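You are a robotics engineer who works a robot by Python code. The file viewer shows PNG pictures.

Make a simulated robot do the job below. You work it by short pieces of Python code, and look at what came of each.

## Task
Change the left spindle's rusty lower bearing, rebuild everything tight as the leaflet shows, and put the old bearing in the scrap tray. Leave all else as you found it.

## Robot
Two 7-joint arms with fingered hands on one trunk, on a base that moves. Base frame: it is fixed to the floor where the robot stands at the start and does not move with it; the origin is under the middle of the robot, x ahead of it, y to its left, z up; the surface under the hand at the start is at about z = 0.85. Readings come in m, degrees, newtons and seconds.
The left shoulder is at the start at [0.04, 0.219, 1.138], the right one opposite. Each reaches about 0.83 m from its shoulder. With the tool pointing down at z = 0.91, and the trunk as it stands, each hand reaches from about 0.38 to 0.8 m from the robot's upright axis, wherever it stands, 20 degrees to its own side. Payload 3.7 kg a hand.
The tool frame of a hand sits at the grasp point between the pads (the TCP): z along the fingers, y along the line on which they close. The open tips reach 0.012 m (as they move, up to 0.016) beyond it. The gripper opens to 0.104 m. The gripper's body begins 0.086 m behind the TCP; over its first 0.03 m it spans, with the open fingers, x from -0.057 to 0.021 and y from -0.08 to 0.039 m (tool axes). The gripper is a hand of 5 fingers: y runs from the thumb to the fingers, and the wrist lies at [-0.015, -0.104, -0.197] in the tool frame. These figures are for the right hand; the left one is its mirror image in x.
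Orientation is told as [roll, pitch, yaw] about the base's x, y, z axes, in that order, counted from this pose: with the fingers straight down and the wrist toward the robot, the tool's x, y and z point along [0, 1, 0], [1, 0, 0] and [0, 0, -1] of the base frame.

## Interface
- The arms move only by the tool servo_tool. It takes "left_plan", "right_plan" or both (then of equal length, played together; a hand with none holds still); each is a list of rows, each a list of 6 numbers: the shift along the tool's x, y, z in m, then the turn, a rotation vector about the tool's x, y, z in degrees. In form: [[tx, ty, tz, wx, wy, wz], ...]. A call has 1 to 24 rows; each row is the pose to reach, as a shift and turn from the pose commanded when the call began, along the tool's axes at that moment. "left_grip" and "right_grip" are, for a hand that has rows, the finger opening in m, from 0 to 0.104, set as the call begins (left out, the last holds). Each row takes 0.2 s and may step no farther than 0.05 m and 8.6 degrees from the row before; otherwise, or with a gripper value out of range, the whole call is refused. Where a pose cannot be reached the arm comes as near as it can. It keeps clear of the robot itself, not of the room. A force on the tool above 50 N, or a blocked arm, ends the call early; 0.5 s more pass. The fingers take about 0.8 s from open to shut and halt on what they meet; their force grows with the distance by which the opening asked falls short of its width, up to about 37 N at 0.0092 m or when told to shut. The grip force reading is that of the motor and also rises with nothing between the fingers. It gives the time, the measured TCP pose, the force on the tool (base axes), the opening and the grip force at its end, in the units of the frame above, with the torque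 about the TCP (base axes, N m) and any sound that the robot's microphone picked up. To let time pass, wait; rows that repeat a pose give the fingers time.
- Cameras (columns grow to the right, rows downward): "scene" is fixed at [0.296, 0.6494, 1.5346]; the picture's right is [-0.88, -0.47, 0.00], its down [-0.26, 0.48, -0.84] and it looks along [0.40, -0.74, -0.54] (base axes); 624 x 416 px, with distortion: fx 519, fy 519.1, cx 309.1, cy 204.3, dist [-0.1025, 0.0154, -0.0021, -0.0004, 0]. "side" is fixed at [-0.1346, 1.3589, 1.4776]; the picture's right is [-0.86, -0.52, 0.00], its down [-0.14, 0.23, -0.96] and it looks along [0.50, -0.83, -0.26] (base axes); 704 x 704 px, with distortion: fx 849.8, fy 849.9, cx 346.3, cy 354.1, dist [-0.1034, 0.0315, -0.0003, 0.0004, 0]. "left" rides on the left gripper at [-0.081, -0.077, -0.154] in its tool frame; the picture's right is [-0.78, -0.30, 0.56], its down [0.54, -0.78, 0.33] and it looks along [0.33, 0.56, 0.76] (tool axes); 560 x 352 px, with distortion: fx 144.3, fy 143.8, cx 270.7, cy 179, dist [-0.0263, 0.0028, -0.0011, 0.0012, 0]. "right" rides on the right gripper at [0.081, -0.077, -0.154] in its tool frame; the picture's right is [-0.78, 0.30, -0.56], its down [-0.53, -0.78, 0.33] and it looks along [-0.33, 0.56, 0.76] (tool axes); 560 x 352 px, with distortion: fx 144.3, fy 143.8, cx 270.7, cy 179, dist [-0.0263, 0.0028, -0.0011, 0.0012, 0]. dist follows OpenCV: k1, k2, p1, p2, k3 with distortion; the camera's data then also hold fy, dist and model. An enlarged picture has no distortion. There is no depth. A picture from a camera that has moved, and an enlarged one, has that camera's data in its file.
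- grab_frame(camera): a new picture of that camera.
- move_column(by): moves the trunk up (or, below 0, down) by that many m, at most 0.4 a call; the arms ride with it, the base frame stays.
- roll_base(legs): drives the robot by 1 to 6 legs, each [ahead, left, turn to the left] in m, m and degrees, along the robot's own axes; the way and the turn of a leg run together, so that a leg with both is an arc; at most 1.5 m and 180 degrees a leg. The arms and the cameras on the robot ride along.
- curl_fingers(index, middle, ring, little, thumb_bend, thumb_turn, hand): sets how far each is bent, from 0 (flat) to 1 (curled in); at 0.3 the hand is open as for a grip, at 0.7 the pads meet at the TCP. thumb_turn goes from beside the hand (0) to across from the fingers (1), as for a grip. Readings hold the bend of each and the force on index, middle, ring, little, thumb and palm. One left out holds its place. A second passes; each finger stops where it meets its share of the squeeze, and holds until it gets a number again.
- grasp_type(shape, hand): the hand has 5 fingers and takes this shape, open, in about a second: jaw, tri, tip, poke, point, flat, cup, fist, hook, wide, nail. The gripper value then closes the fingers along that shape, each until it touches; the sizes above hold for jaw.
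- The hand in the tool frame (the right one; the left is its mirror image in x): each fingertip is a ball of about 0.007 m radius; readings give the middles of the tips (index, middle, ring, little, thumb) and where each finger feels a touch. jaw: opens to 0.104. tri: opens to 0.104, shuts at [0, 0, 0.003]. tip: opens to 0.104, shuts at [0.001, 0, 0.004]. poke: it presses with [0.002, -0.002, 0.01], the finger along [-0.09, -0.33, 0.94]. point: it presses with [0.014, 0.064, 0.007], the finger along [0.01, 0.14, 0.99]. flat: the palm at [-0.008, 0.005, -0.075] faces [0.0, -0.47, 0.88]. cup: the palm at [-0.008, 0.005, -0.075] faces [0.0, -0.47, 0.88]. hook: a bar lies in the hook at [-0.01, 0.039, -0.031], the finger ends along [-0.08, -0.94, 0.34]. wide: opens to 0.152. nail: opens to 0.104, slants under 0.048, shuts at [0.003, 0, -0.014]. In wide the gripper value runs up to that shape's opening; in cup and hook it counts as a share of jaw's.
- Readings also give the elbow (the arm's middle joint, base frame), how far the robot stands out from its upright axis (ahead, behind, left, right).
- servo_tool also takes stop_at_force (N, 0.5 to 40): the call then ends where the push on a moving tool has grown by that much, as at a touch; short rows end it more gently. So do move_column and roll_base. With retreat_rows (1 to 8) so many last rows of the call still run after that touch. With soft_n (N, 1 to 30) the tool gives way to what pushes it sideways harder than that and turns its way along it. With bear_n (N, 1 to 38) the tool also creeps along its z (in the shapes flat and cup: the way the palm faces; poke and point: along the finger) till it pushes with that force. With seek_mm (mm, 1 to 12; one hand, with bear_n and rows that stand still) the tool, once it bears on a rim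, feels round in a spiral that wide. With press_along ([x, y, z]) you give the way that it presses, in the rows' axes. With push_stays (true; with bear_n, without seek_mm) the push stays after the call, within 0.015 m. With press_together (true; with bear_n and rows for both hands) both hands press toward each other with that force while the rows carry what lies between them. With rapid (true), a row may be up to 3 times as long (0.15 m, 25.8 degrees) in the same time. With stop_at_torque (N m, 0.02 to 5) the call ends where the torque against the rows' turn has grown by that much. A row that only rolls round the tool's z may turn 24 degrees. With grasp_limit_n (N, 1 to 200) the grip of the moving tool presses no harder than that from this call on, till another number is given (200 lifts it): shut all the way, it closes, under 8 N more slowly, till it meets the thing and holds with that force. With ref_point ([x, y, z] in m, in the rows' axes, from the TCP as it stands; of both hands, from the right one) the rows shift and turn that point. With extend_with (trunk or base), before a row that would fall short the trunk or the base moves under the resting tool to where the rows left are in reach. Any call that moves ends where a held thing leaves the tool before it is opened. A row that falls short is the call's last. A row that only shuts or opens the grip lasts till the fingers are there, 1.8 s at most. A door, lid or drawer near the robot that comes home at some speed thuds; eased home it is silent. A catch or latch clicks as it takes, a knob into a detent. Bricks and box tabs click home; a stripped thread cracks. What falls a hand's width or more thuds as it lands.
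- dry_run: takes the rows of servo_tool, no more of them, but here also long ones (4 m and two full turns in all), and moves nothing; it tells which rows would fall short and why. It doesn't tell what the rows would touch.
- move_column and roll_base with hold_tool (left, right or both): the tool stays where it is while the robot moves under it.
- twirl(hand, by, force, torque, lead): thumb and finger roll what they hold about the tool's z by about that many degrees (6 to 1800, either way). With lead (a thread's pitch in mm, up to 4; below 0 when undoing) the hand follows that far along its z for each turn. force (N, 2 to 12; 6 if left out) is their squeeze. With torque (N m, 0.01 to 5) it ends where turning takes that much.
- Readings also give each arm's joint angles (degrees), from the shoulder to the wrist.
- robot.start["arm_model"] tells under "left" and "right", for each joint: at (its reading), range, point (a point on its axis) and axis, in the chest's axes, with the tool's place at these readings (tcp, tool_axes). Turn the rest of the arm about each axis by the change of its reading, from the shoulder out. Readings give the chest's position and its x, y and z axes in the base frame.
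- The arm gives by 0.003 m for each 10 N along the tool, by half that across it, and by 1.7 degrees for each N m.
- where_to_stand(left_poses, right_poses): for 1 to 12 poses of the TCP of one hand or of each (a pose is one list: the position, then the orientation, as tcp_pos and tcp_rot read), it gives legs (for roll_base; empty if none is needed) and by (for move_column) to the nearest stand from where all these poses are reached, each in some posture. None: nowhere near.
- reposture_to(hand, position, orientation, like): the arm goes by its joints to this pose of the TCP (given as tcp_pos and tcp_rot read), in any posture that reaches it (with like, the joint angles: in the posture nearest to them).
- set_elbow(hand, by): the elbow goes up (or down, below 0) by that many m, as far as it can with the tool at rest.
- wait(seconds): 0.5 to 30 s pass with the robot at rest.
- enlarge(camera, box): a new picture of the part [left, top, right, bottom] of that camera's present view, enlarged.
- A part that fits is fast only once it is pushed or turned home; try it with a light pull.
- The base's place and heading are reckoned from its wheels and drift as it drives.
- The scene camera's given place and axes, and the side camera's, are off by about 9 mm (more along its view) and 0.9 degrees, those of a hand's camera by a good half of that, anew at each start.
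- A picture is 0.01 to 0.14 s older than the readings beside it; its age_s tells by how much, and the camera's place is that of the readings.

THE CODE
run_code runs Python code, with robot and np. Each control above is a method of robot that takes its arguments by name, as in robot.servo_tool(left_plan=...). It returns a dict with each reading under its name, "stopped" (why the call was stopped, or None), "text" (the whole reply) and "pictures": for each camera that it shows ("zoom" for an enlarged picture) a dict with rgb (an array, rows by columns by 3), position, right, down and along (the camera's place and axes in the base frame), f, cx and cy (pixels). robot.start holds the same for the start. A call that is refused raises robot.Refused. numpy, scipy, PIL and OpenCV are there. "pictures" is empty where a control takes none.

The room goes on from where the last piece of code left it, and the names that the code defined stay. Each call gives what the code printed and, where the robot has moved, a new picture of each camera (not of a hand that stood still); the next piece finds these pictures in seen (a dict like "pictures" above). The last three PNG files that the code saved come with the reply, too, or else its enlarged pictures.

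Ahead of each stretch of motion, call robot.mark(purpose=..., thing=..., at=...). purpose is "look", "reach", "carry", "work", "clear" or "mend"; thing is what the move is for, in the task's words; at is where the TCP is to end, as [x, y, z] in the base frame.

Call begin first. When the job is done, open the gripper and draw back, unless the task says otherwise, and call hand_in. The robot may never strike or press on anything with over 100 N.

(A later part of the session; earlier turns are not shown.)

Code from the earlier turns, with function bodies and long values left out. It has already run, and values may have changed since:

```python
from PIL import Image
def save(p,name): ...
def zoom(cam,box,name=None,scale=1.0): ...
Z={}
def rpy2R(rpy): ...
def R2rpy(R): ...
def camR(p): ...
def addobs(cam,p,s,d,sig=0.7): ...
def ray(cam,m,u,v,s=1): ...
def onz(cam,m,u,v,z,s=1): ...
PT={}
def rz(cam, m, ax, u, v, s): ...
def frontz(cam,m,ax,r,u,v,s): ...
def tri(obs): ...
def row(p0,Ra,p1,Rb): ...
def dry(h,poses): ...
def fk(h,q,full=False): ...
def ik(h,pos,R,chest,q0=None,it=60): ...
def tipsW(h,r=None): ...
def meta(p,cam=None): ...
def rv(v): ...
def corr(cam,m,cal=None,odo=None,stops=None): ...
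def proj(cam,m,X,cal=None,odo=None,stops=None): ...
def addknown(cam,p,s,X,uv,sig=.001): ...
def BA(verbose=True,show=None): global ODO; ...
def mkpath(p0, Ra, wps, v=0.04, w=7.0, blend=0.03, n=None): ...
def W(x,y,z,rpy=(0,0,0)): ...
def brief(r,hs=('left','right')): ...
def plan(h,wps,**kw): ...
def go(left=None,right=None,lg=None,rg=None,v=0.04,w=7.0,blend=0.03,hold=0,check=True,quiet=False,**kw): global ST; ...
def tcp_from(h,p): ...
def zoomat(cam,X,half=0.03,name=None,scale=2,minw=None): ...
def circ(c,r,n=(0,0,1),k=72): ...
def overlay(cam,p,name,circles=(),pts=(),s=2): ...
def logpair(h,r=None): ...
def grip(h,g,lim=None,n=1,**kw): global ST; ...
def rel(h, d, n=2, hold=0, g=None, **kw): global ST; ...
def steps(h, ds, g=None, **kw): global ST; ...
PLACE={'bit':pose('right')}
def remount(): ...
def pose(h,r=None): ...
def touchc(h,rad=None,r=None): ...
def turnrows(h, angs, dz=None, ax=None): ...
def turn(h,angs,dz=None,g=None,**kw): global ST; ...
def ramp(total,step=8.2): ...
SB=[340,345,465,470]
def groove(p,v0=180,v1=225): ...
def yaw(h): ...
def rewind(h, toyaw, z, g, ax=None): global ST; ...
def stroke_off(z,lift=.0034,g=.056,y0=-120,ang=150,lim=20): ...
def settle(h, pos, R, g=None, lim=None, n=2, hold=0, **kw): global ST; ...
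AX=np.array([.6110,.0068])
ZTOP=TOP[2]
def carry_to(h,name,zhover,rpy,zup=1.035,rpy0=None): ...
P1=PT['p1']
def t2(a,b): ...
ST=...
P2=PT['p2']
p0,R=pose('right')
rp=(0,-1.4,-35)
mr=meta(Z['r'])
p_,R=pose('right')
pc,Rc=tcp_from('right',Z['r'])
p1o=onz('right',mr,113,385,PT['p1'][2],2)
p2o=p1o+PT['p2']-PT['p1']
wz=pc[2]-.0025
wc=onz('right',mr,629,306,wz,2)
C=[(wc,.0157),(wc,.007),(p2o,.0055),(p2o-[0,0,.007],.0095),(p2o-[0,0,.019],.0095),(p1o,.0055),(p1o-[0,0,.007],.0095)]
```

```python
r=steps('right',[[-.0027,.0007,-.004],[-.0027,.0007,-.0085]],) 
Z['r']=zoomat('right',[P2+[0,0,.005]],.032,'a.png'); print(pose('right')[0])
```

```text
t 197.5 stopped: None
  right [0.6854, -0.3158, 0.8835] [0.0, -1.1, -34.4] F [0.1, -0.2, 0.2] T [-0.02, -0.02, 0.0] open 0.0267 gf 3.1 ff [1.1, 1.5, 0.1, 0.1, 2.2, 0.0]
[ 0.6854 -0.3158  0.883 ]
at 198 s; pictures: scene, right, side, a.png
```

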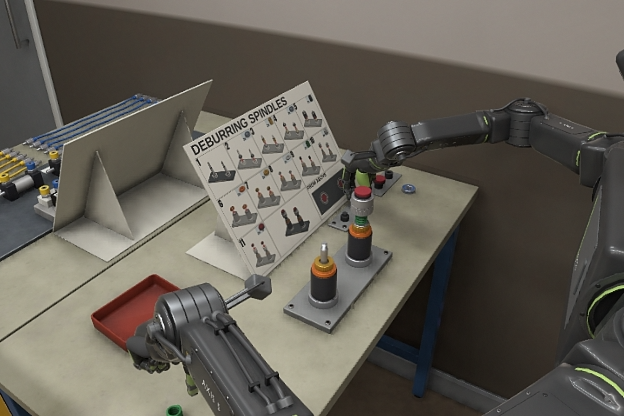

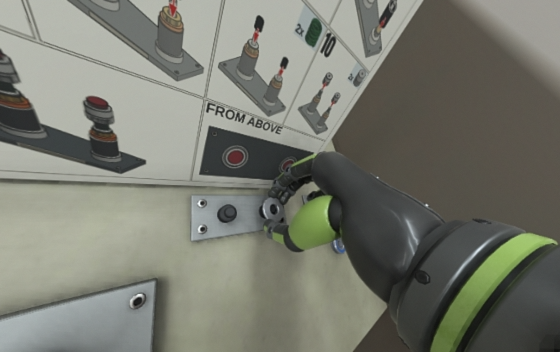

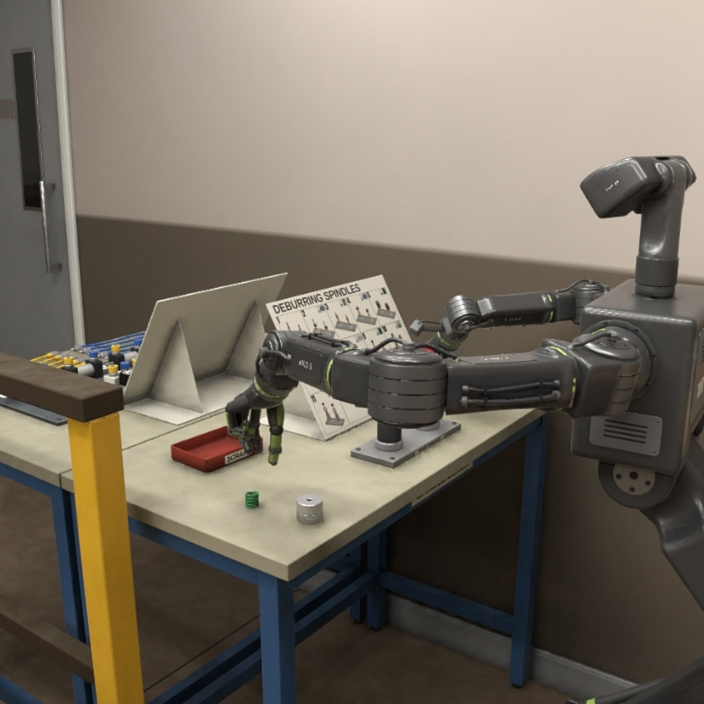

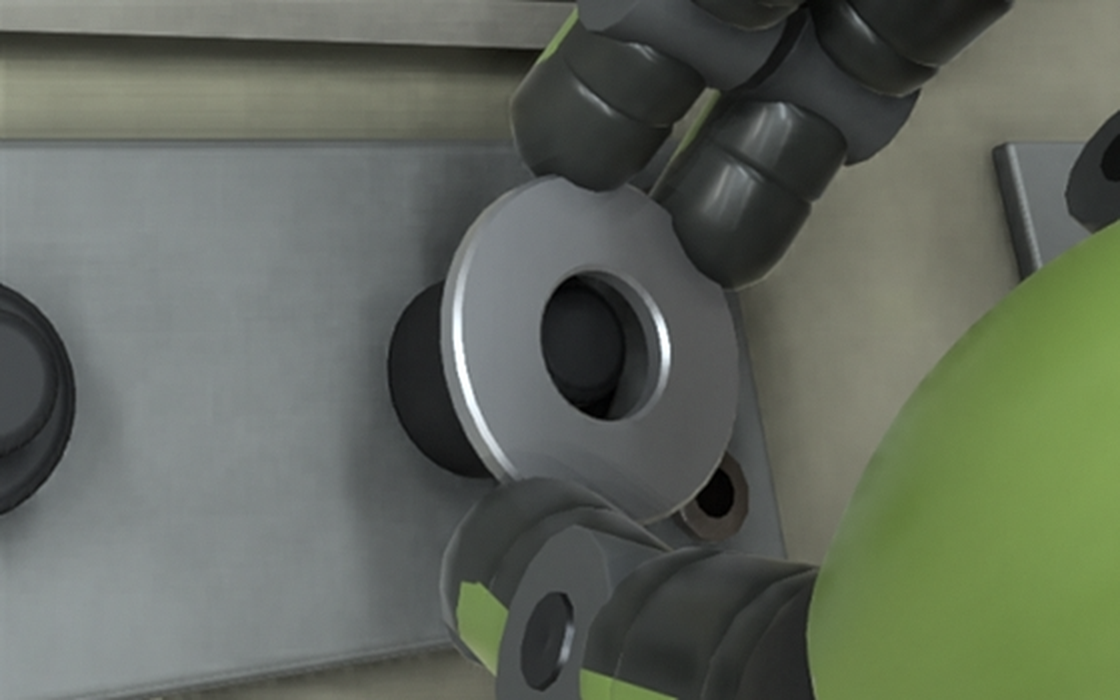

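```python
mr=meta(Z['r']); pc,Rc=tcp_from('right',Z['r'])
wc=onz('right',mr,607,345,pc[2]-.0025,2); pg=onz('right',mr,577,343,P2[2]-.0005,2); d=pg-wc; print(wc,pg,d*1000)
dz=d[2]+.0025-.0065
r=steps('right',[[d[0],d[1],-.001],[d[0],d[1],dz*.5],[d[0],d[1],dz*.8],[d[0],d[1],dz]],stop_at_force=1.5); touchc('right')
Z['r']=zoomat('right',[P2+[0,0,.0]],.032,'a.png'); print(pose('right')[0])
```

```text
[ 0.6863 -0.3178  0.8804] [ 0.6875 -0.319   0.8742] [ 1.2031 -1.2464 -6.1764]
t 199.1 stopped: stopped in row 4 (right hand): the force on the tool changed by as much as was asked; the commanded pose now lies on the row's line, as far along as the tool got
  right [0.6866, -0.3172, 0.8741] [0.0, -1.1, -34.6] F [0.2, -0.8, 0.9] T [-0.03, 0.01, 0.01] open 0.0255 gf 2.9 ff [0.9, 1.7, 0.1, 0.0, 2.1, 0.0]
   touch centre [-0.1 -0.5 15.9] z [3.4 4.  3.1]
[ 0.6873 -0.3175  0.8732]
at 199 s; pictures: scene, right, side, a.png
```

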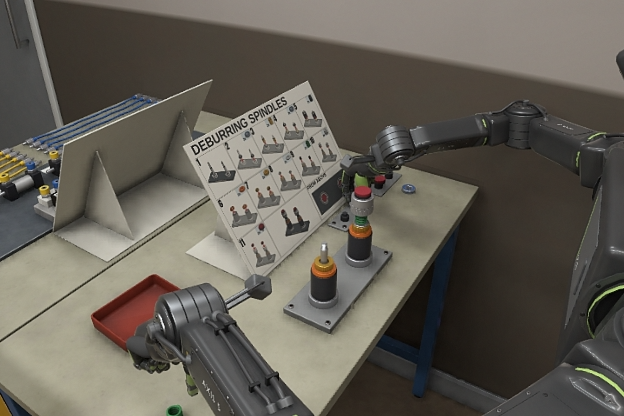

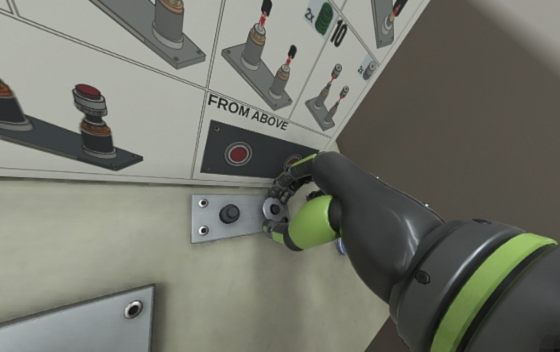

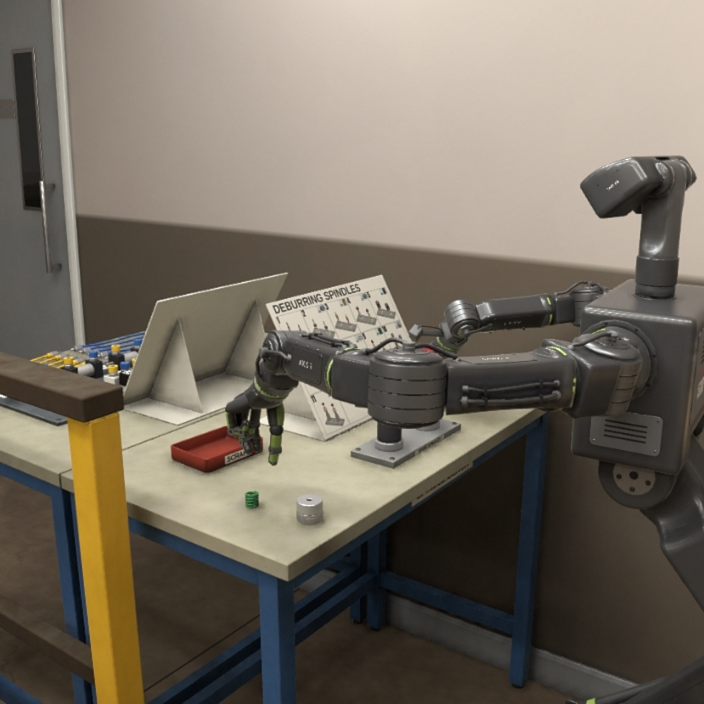

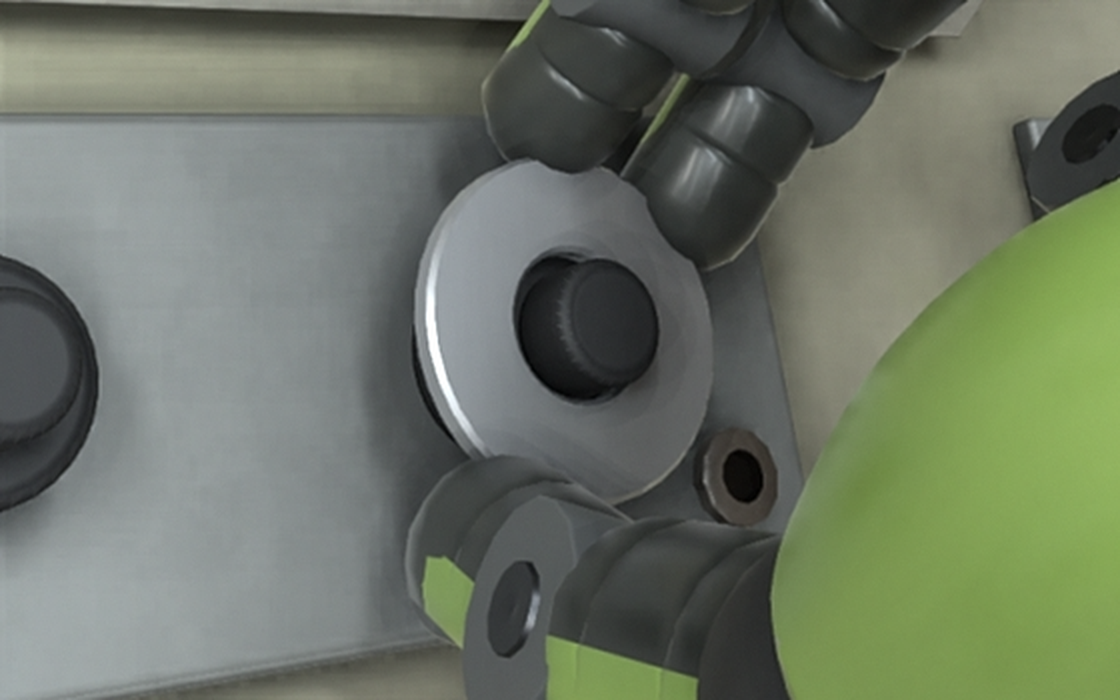

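```python
PLACE['washer']=pose('right'); Z['washer_ref']=Z['r']
robot.mark(purpose='clear',thing='washer',at=[.58,-.27,1.08])
r=grip('right',.04)
Z['washer_ref2']=zoomat('right',[P2+[0,0,.0]],.032,'c.png')
robot.mark(purpose='reach',thing='brass nut',at=[AX[0],AX[1],.954])
r=go(left=[W(.63,.10,1.06,(0,0,-85)),W(AX[0],AX[1],1.05,(0,0,-110)),W(AX[0],AX[1],1.0,(0,0,-120)),W(AX[0],AX[1],.966,(0,0,-120))],right=[W(.683,-.318,.98,(0,0,-35)),W(.58,-.27,1.08,(0,0,8))],lg=.056,w=7.5)
logpair('left'); logpair('right'); print(pose('left')[0])
Z['l']=zoomat('left',[PT[n] for n in('FL','NL','top')],.025,'a.png')
print({n:np.round((proj('left',meta(Z['l']),PT[n])[0]+.5)*2) for n in('FL','NL','top')})
Z['sd']=zoom('side',SB,'b.png',1.2)
```

```text
t 200.4 stopped: None
  right [0.6867, -0.3168, 0.8737] [0.0, -1.1, -34.4] F [0.02, -0.4, 0.25] T [-0.01, 0.0, 0.0] open 0.0403 gf 0.0 ff [0.1, 0.0, 0.0, 0.0, 0.0, 0.0]
   tips [0.0091, 0.0263, 0.0037] [-0.0089, 0.0271, 0.004] [-0.0004, -0.028, 0.0028]
t 204.8 stopped: None
  left [0.6106, 0.0074, 0.9674] [-0.1, 0.2, -119.9] F [-0.6, 0.6, -0.4] T [0.0, -0.01, -0.01] open 0.0553 gf 0.1 ff [0.0, 0.0, 0.0, 0.0, 0.0, 0.0]
  right [0.5788, -0.2704, 1.0798] [0.2, -0.2, 7.6] F [-0.5, -0.4, 0.2] T [0.0, 0.02, -0.02] open 0.0407 gf 0.1 ff [0.0, 0.1, 0.0, 0.0, 0.0, 0.0]
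[0.6097 0.0073 0.9674]
{'FL': array([661., 592.]), 'NL': array([901., 273.]), 'top': array([227., 156.])}
at 205 s; pictures: scene, right, left, side, c.png, a.png, b.png
```

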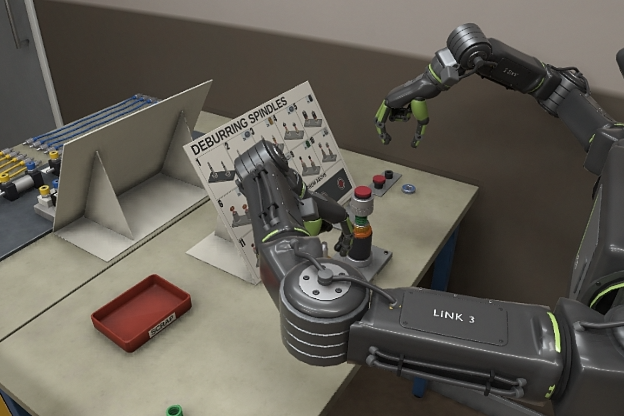

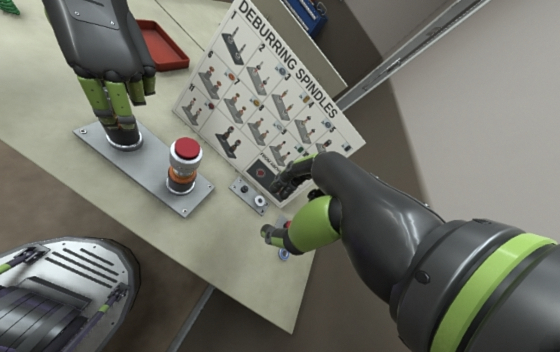

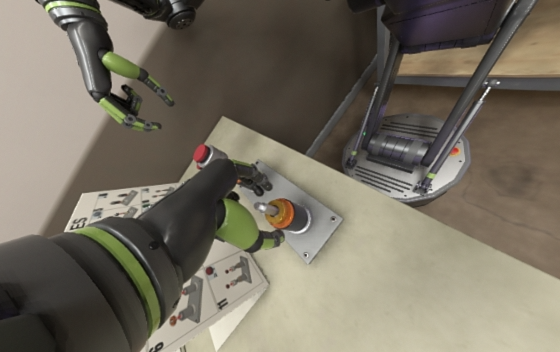

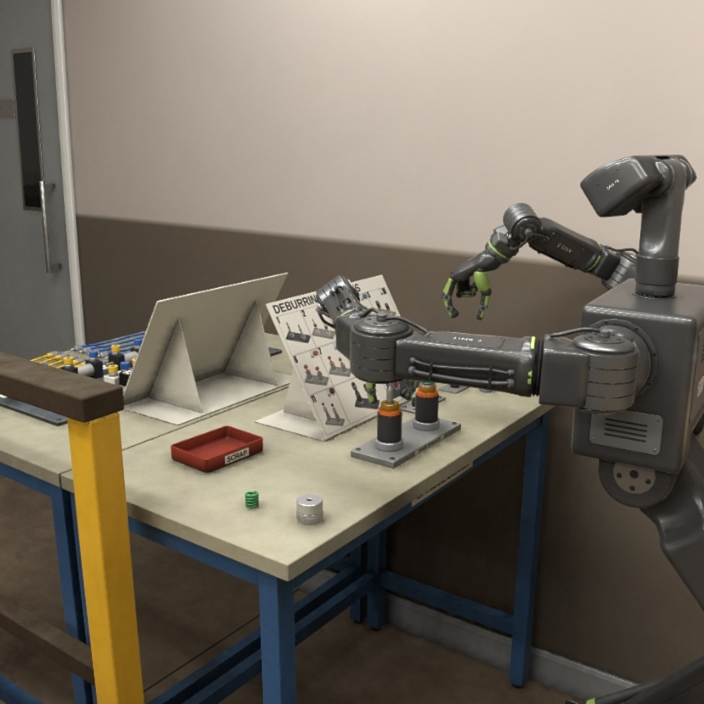

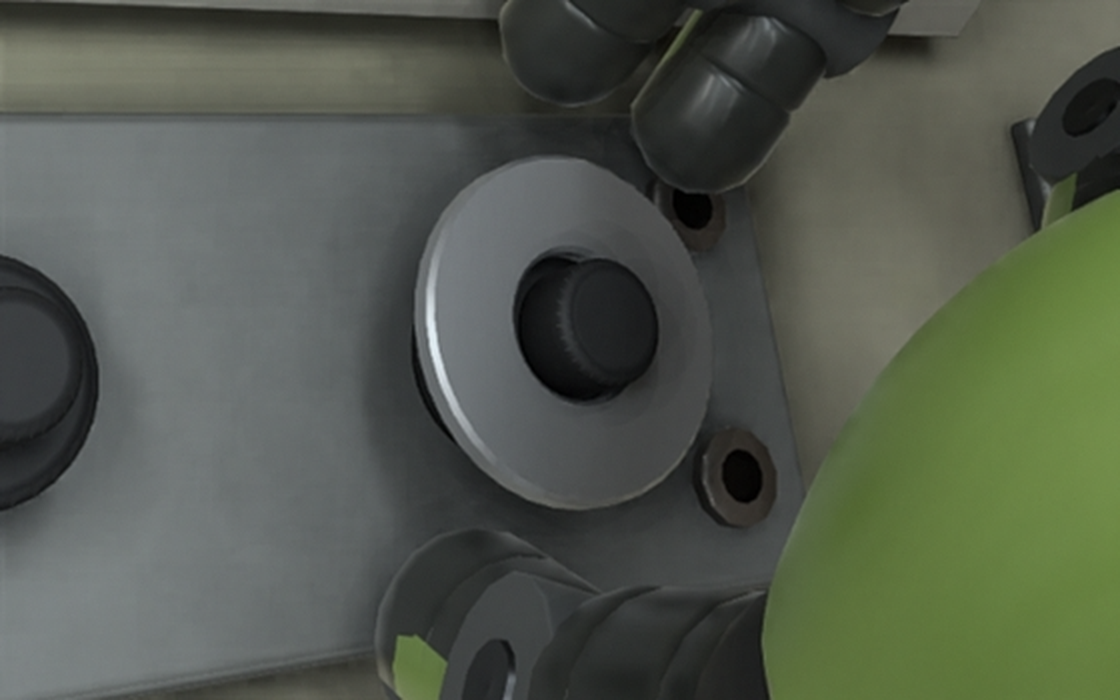

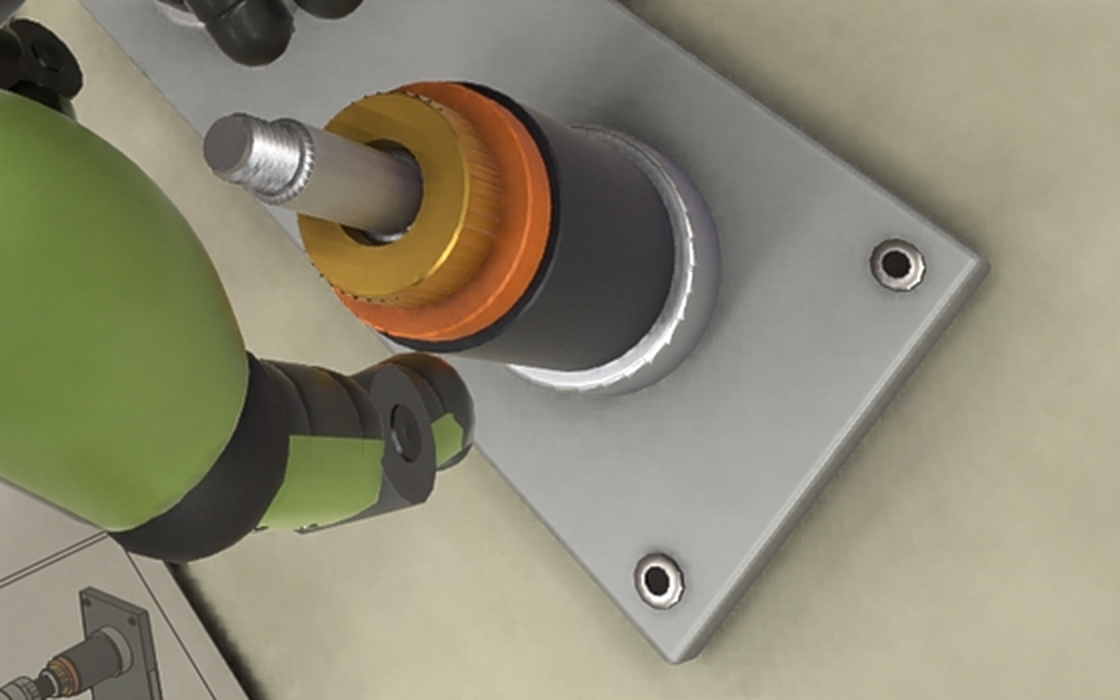

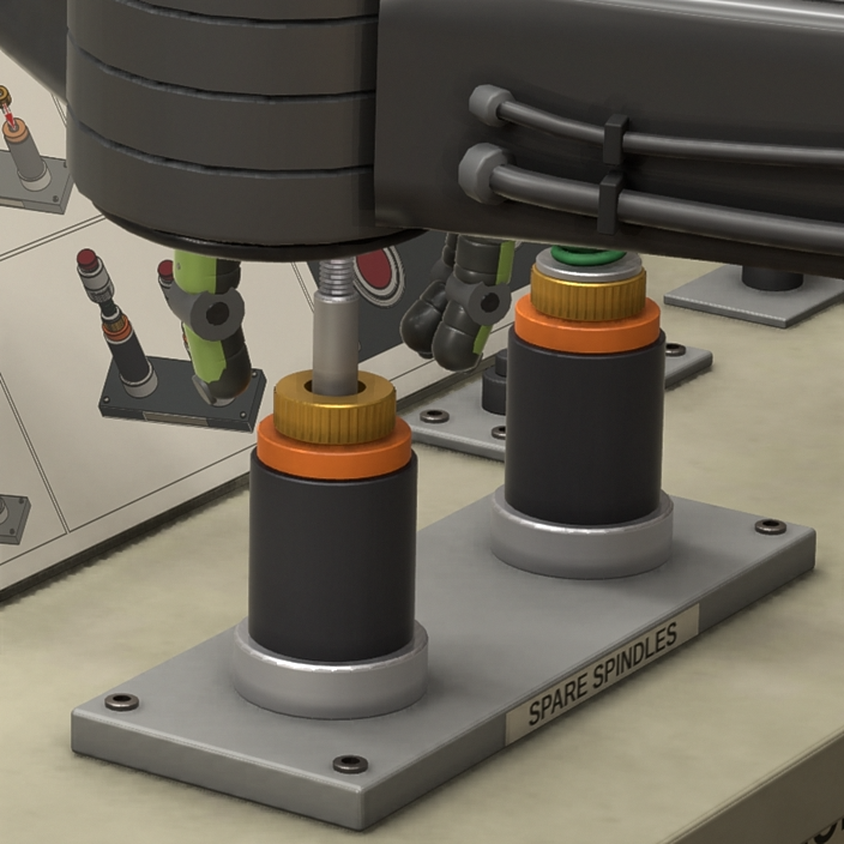

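```python
NUTREF=Z['sd']
addobs('left',Z['l'],2,dict(top=(228,146),FL=(658,580),NL=(896,264)),1.0)
loc=onz('left',meta(Z['l']),228,146,ZTOP,2); pc,Rc=tcp_from('left',Z['l']); print('top seen',loc,'cam tcp',pc,'read',ST['left_tcp_pos'])
p_,R=pose('left'); d=.5*((loc-pc)[:2]+(AX-p_[:2])); print(d)
r=steps('left',[[d[0],d[1],-.007],[d[0],d[1],.954-p_[2]]],g=.048)
r=grip('left',0.0,20); touchc('left')
robot.mark(purpose='work',thing='brass nut: unscrew it',at=[AX[0],AX[1],.954])
r=turn('left',[2,4,6,8,10,12],stop_at_torque=.15); touchc('left')
Z['sd']=zoom('side',SB,'b.png',1.2)
```

```text
top seen [0.61   0.006  0.9948] cam tcp [0.6091 0.0072 0.9674] read [0.6106, 0.0074, 0.9674]
[ 0.0011 -0.0009]
t 205.8 stopped: None
  left [0.6125, 0.005, 0.9538] [-0.1, 0.2, -119.9] F [0.0, -1.1, 0.4] T [-0.01, 0.02, 0.04] open 0.0464 gf 0.0 ff [0.1, 0.0, 0.0, 0.0, 0.0, 0.0]
t 207.1 stopped: None
  left [0.613, 0.0053, 0.9535] [-0.1, 0.2, -119.9] F [0.07, -0.23, 0.13] T [-0.02, 0.01, 0.02] open 0.0266 gf 17.6 ff [7.3, 5.5, 0.0, 0.0, 12.6, 0.0]
   tips [-0.0093, 0.02, 0.0048] [0.0085, 0.0187, 0.0025] [-0.0004, -0.0219, 0.0031]
   touch centre [-3.2 -0.4 17.2] z [4.4 3.1 3.6]
t 209.3 stopped: stopped in row 6 (left hand): the torque grew by the amount asked; the commanded pose is now the measured one
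  left [0.6101, 0.0062, 0.953] [0.0, 0.0, -108.9] F [0.4, 0.3, 0.2] T [-0.01, 0.01, -0.22] open 0.0227 gf 20.1 ff [12.0, 8.3, 0.1, 0.0, 18.6, 0.0]
   touch centre [-0.1  0.6 16.3] z [3.4 3.9 3.4]
at 209 s; pictures: scene, left, side, b.png
```

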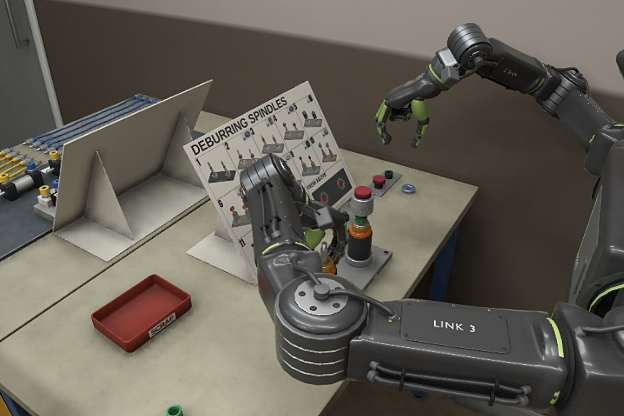

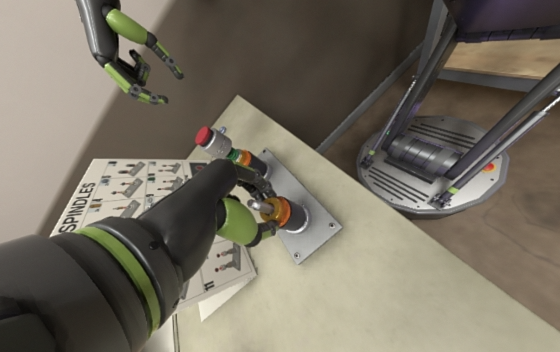

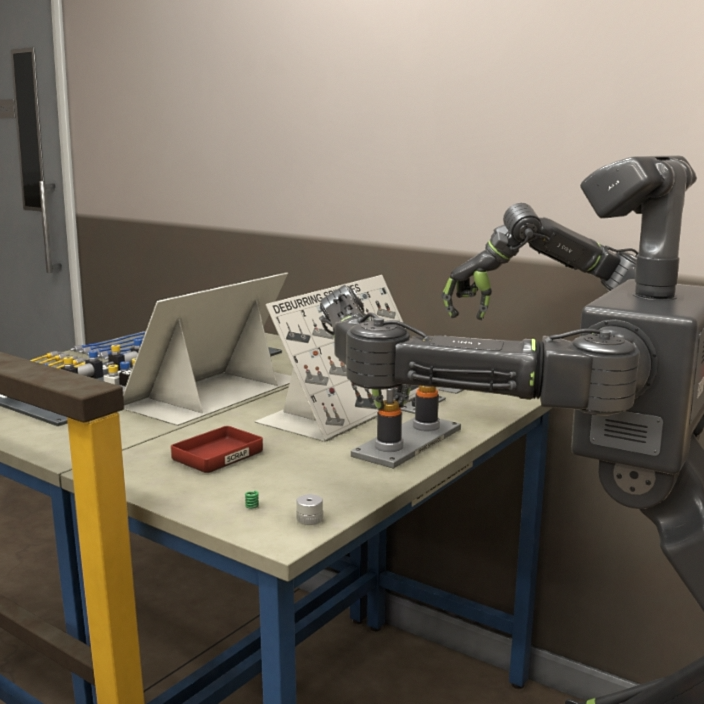

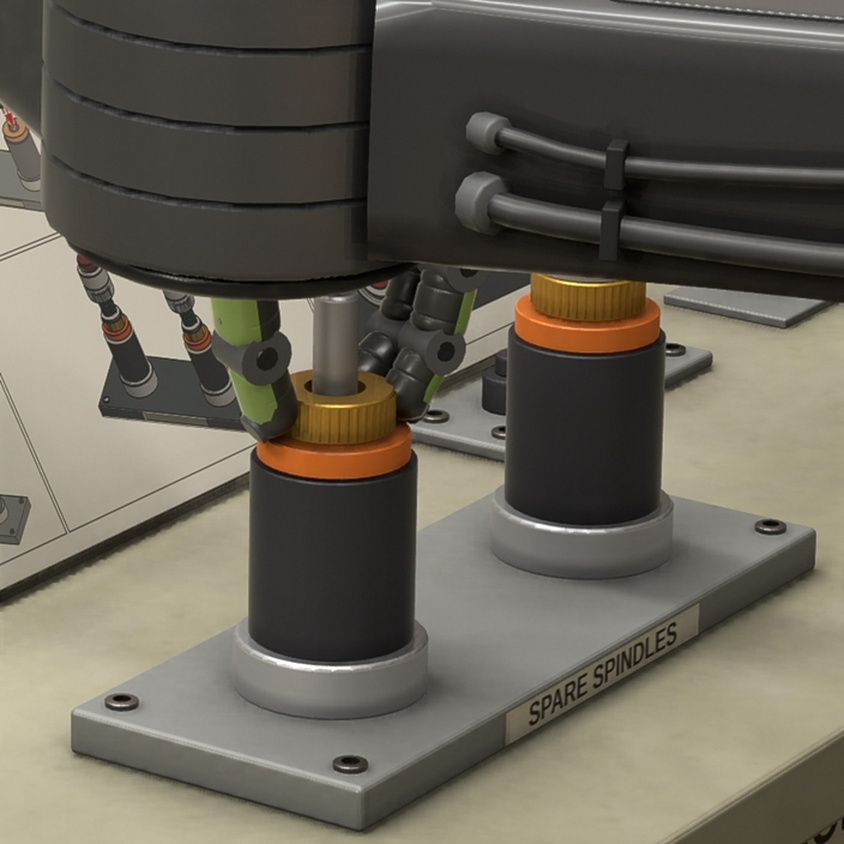

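```python
def nutz(p):
    # bottom edge of the brass nut at its front, from the side camera
    im=np.asarray(p['rgb']).astype(float); b=im[315:380,268:290].mean(1); ratio=b[:,1]/(b[:,0]+1)
    return ratio
r=turn('left',[2,4,6,8,10,12],stop_at_torque=.1); touchc('left')
Z['sd']=zoom('side',SB,'b.png',1.2)
a_=np.asarray(NUTREF['rgb'])[300:385,225:335]; b_=np.asarray(Z['sd']['rgb'])[300:385,225:335]
Image.fromarray(np.vstack([a_,b_]).astype(np.uint8)).resize((110*6,170*6),Image.LANCZOS).save('b.png')
```

```text
t 210.4 stopped: stopped in row 4 (left hand): the torque grew by the amount asked; the commanded pose is now the measured one
  left [0.6115, 0.0072, 0.954] [-0.4, -0.2, -104.8] F [-0.1, 2.0, -0.2] T [0.0, -0.02, -0.29] open 0.0229 gf 19.8 ff [13.0, 8.6, 0.0, 0.1, 20.5, 0.1]
   touch centre [-0.   0.8 16.3] z [4.8 4.1 3.6]
at 210 s; pictures: scene, left, side, b.png
```

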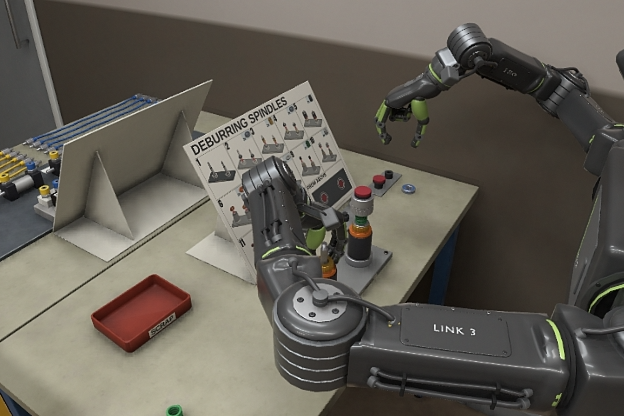

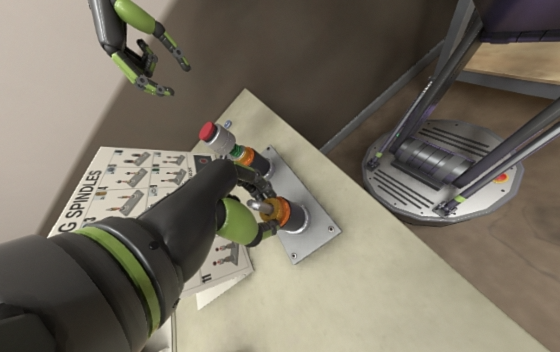

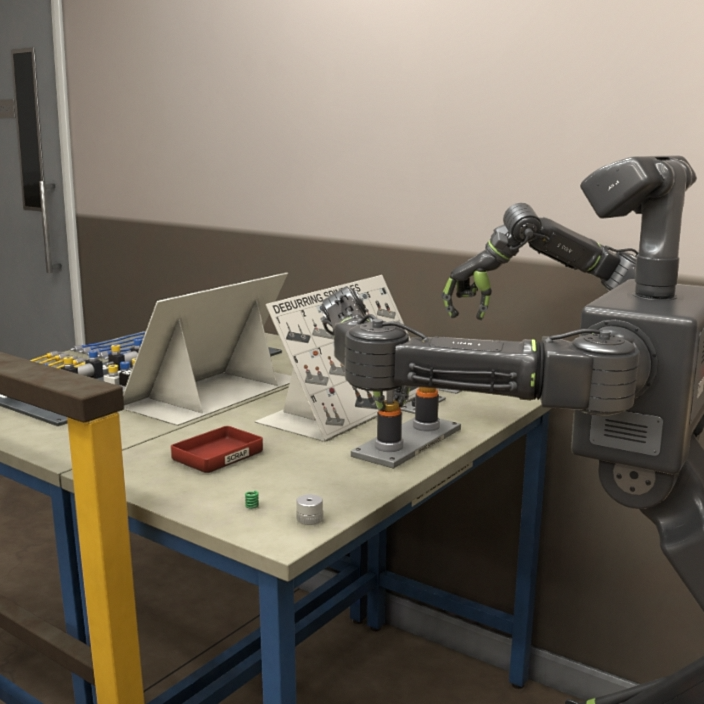

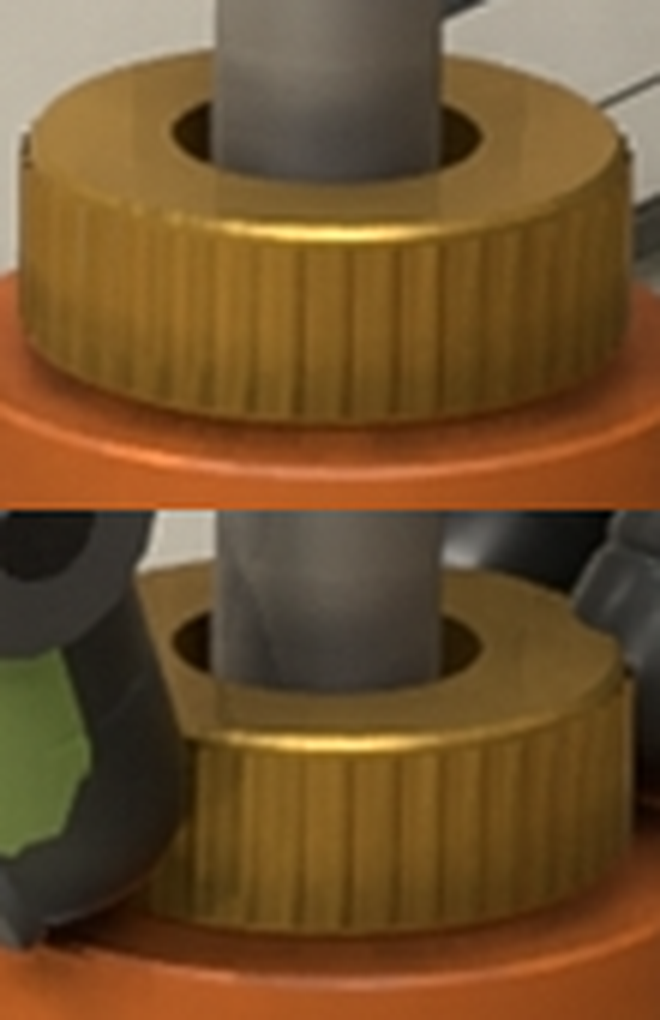

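```python
r=turn('left',[2,4,6,8,10,12,14],stop_at_torque=.15,grasp_limit_n=32,g=0.0); touchc('left')
Z['sd']=zoom('side',SB)
a_=np.asarray(NUTREF['rgb'])[300:385,225:335]; b_=np.asarray(Z['sd']['rgb'])[300:385,225:335]
Image.fromarray(np.vstack([a_,b_]).astype(np.uint8)).resize((110*5,170*5),Image.LANCZOS).save('b.png')
```

```text
t 212.7 stopped: None
  left [0.614, 0.0061, 0.953] [0.0, -0.3, -90.3] F [4.0, -0.9, -0.2] T [-0.03, -0.02, -0.03] open 0.0216 gf 31.6 ff [19.8, 14.1, 0.1, 0.1, 28.1, 0.1]
   touch centre [-3.2 -0.2 16.6] z [3.6 6.  2.6]
at 213 s; pictures: scene, left, side, b.png
```

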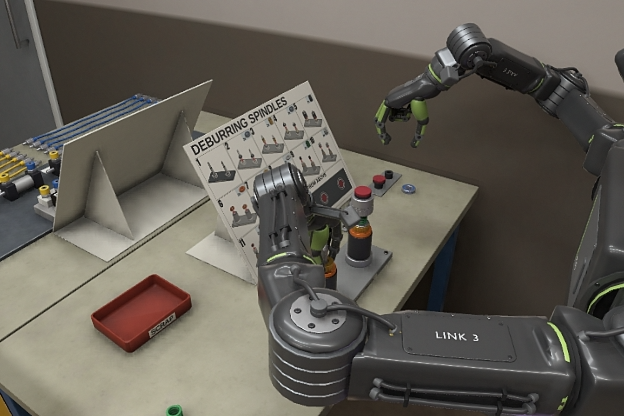

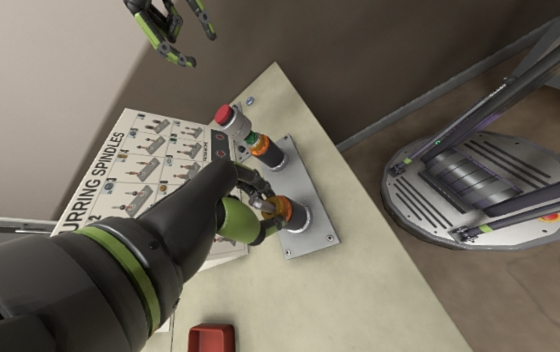

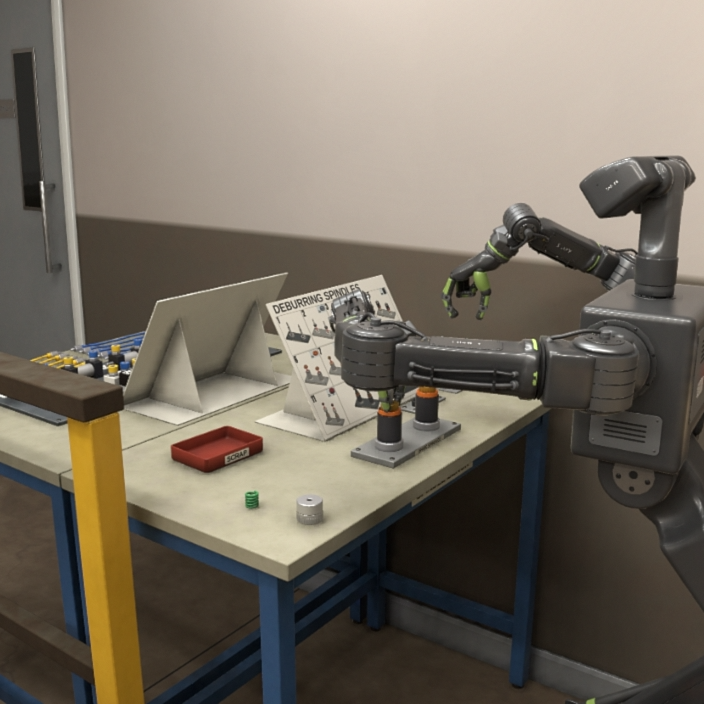

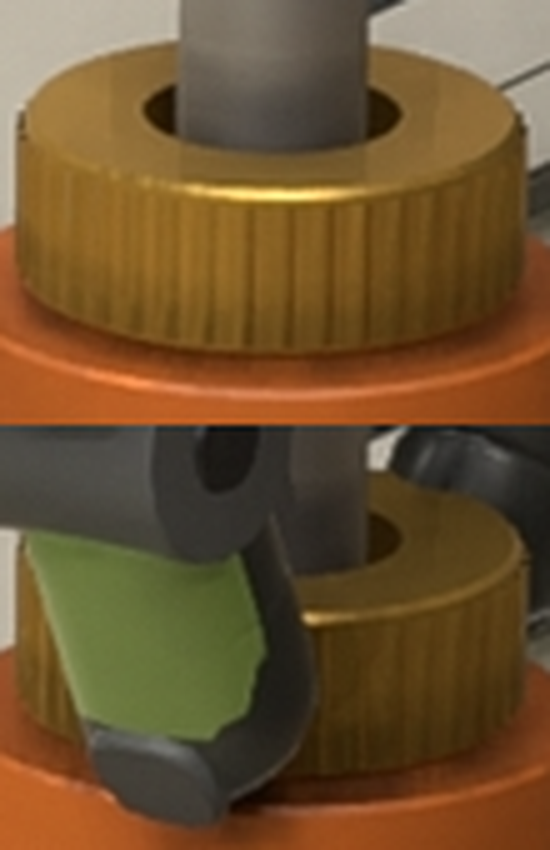

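```python
def nutz(p,v0=285,v1=352):
    im=np.asarray(p['rgb']).astype(float); b=im[v0:v1,276:288].mean(1); g=b[:,0]+b[:,1]-2*b[:,2]*.9; g=b[:,1]+b[:,0]-b[:,2]
    k=np.argmax(g[2:-2]-0.5*(g[:-4]+g[4:]))+2; a,b_,c=g[k-1:k+2]; v=v0+k+0.5*(a-c)/(a-2*b_+c)
    return frontz('side',meta(p),AX,.017,282,v,1)
N0=nutz(NUTREF); print(N0)
a=ramp(120)
r=turn('left',a,[x/120*.002 for x in a],stop_at_torque=.4,grasp_limit_n=18,g=0.0); touchc('left'); print(r['left_joint angles'])
p=zoom('side',SB,'a.png',1.2); nrise=nutz(p)-N0; ntot=150; print('rise',nrise)
```

```text
0.9543423579616102
t 216.3 stopped: None
  left [0.607, 0.008, 0.9549] [0.0, -0.6, 29.6] F [7.4, -3.9, -3.3] T [-0.04, -0.04, -0.04] open 0.0235 gf 18.1 ff [14.3, 10.9, 0.1, 0.1, 14.7, 0.0]
   touch centre [-2.2  1.2 16.7] z [4.5 3.5 3.1]
[110.8, 8.0, -110.1, 98.9, 74.5, -88.4, 120.0]
rise 0.0026816736292364363
at 216 s; pictures: scene, left, side, a.png
```

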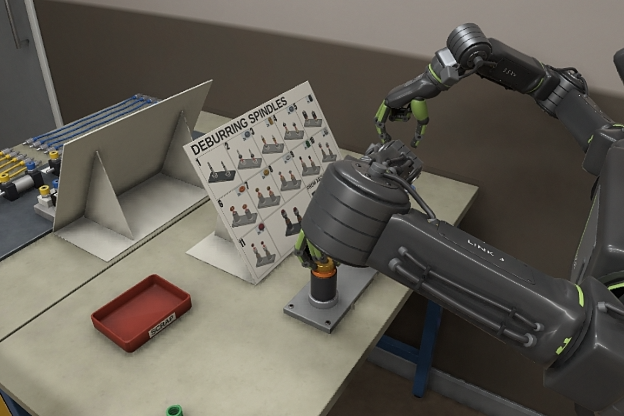

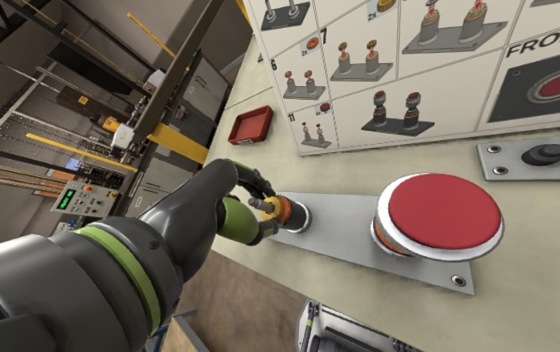

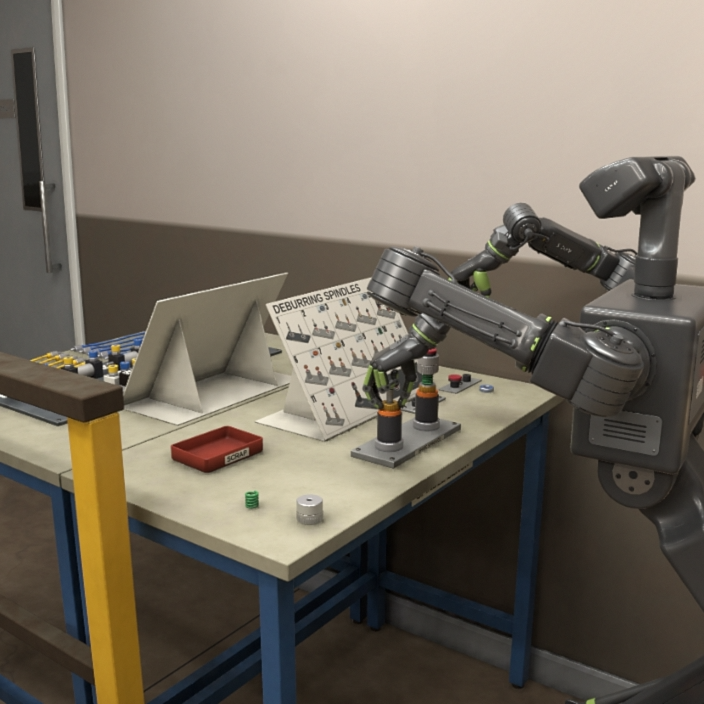

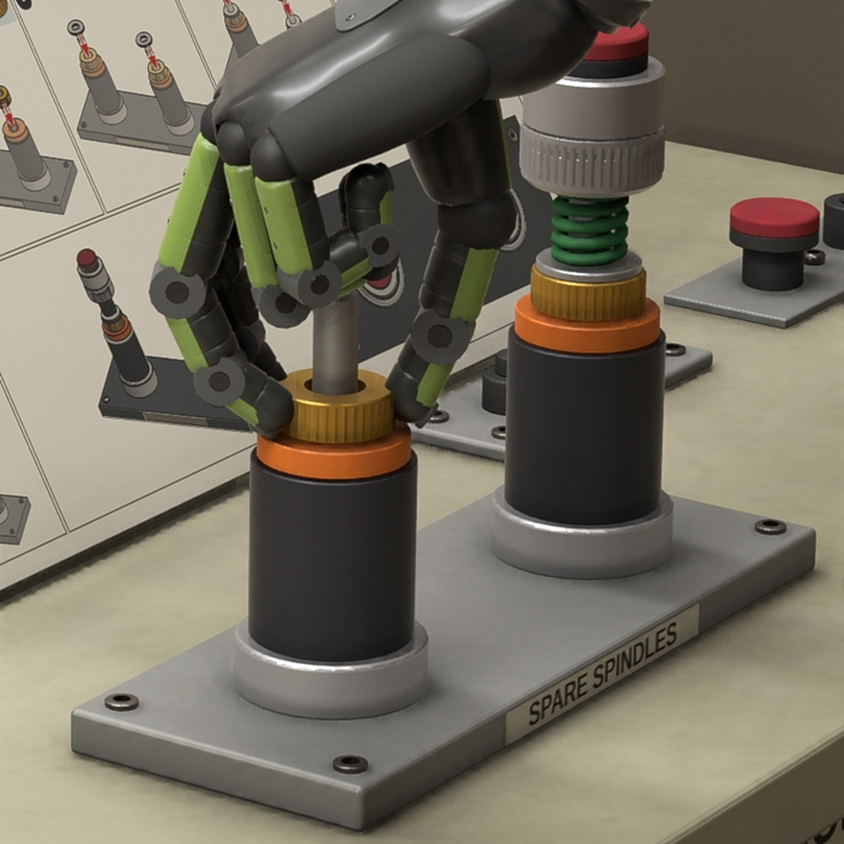

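```python
def nutz(p,v0=285,v1=352):
    im=np.asarray(p['rgb']).astype(float); b=im[v0:v1,276:288].mean(1); g=b[:,1]+b[:,0]-1.0*b[:,2]
    k=np.argmax(g[2:-2])+2; a,b_,c=g[k-1:k+2]; v=v0+k+0.5*(a-c)/(a-2*b_+c)
    return frontz('side',meta(p),AX,.017,282,v,1)
N0=nutz(NUTREF); nrise=nutz(p)-N0; print(N0,nrise)
def turnrows(h,angs,dz=None,ax=None):
    p_,R=pose(h); ax=AX if ax is None else ax; off=np.array([ax[0]-p_[0],ax[1]-p_[1],0])*.55; A=p_+off; rows=[]
    for i,a in enumerate(angs):
        Q=rv(np.array([0,0,np.radians(a)])); p1=A+Q@(p_-A)+[0,0,0 if dz is None else dz[i]]
        rows.append(row(p_,R,p1,Q@R))
    return rows
for k in range(3):
    r=stroke_off(.954+nrise,lift=.003,g=.048,lim=15); ntot+=150
    p=zoom('side',SB,'a.png',1.2); nr=nutz(p)-N0; print('turned',ntot,'rise',nr)
    free=abs(nr-nrise-.000625)>.0005; nrise=nr
    if free or r['stopped']: break
```

```text
0.9543423579616102 0.0002524094574655189
t 221.2 stopped: None
  left [0.6069, 0.0078, 0.9552] [-0.6, -0.4, -119.9] F [-0.1, -0.8, -0.4] T [0.04, 0.02, -0.03] open 0.0476 gf 0.0 ff [0.1, 0.0, 0.0, 0.0, 0.1, 0.1]
t 222.6 stopped: None
  left [0.6098, 0.0081, 0.9547] [-0.5, -0.3, -119.8] F [0.19, 0.07, 0.02] T [0.0, 0.02, 0.0] open 0.0258 gf 15.7 ff [6.6, 6.2, 0.1, 0.1, 14.3, 0.0]
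   tips [-0.0096, 0.0182, 0.0048] [0.0088, 0.0199, 0.0036] [-0.0007, -0.021, 0.0034]
   touch centre [ 1.3  0.7 16.7] z [4.2 3.1 2.5]
t 227.0 stopped: None
  left [0.6105, 0.0051, 0.9555] [-0.9, -0.8, 29.8] F [1.8, 2.5, -3.5] T [0.01, -0.02, -0.02] open 0.024 gf 15.0 ff [8.7, 8.4, 0.0, 0.0, 13.3, 0.0]
turned 300 rise 0.0007751436921401567
t 231.3 stopped: None
  left [0.6119, 0.0052, 0.9571] [-0.7, -0.3, -119.9] F [0.8, 0.2, 0.4] T [-0.03, 0.02, -0.03] open 0.0477 gf 0.1 ff [0.0, 0.0, 0.0, 0.1, 0.1, 0.0]
t 232.6 stopped: None
  left [0.6121, 0.005, 0.9569] [-0.7, -0.2, -119.8] F [-0.17, -0.12, 0.23] T [-0.01, 0.02, 0.0] open 0.0236 gf 10.6 ff [4.4, 3.2, 0.0, 0.1, 8.0, 0.1]
   tips [-0.0092, 0.0191, 0.0052] [0.0081, 0.0193, 0.0051] [0.0003, -0.0227, 0.0038]
   touch centre [-0.5 -1.  16.5] z [4.5 4.3 2.9]
t 237.1 stopped: None
  left [0.6099, 0.0068, 0.9597] [-1.1, -0.3, 30.0] F [-0.7, 1.1, -1.0] T [0.03, 0.03, -0.07] open 0.0221 gf 15.1 ff [8.2, 6.1, 0.0, 0.0, 13.2, 0.0]
turned 450 rise 0.0011655628936373397
t 240.8 stopped: None
  left [0.6099, 0.0062, 0.9555] [-0.1, 0.3, -119.9] F [0.0, -0.4, 0.2] T [-0.01, -0.02, 0.0] open 0.0488 gf 0.1 ff [0.0, 0.0, 0.0, 0.0, 0.0, 0.0]
t 242.3 stopped: None
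  left [0.6098, 0.0064, 0.9557] [-0.1, 0.3, -119.8] F [-0.08, -0.19, 0.1] T [0.0, 0.03, -0.03] open 0.0257 gf 10.7 ff [4.7, 3.4, 0.0, 0.1, 7.2, 0.0]
   tips [-0.0092, 0.0196, 0.0042] [0.0084, 0.019, 0.0033] [-0.0001, -0.0223, 0.0031]
   touch centre [-0.2 -0.2 16.9] z [3.4 5.  3.3]
t 246.7 stopped: None
  left [0.6092, 0.0063, 0.9582] [-0.4, 0.2, 30.2] F [-0.5, 1.7, -4.0] T [0.0, -0.02, -0.07] open 0.0248 gf 15.1 ff [8.6, 6.9, 0.1, 0.0, 13.7, 0.0]
turned 600 rise 0.00144130182782376
at 247 s; pictures: scene, side, a.png
```

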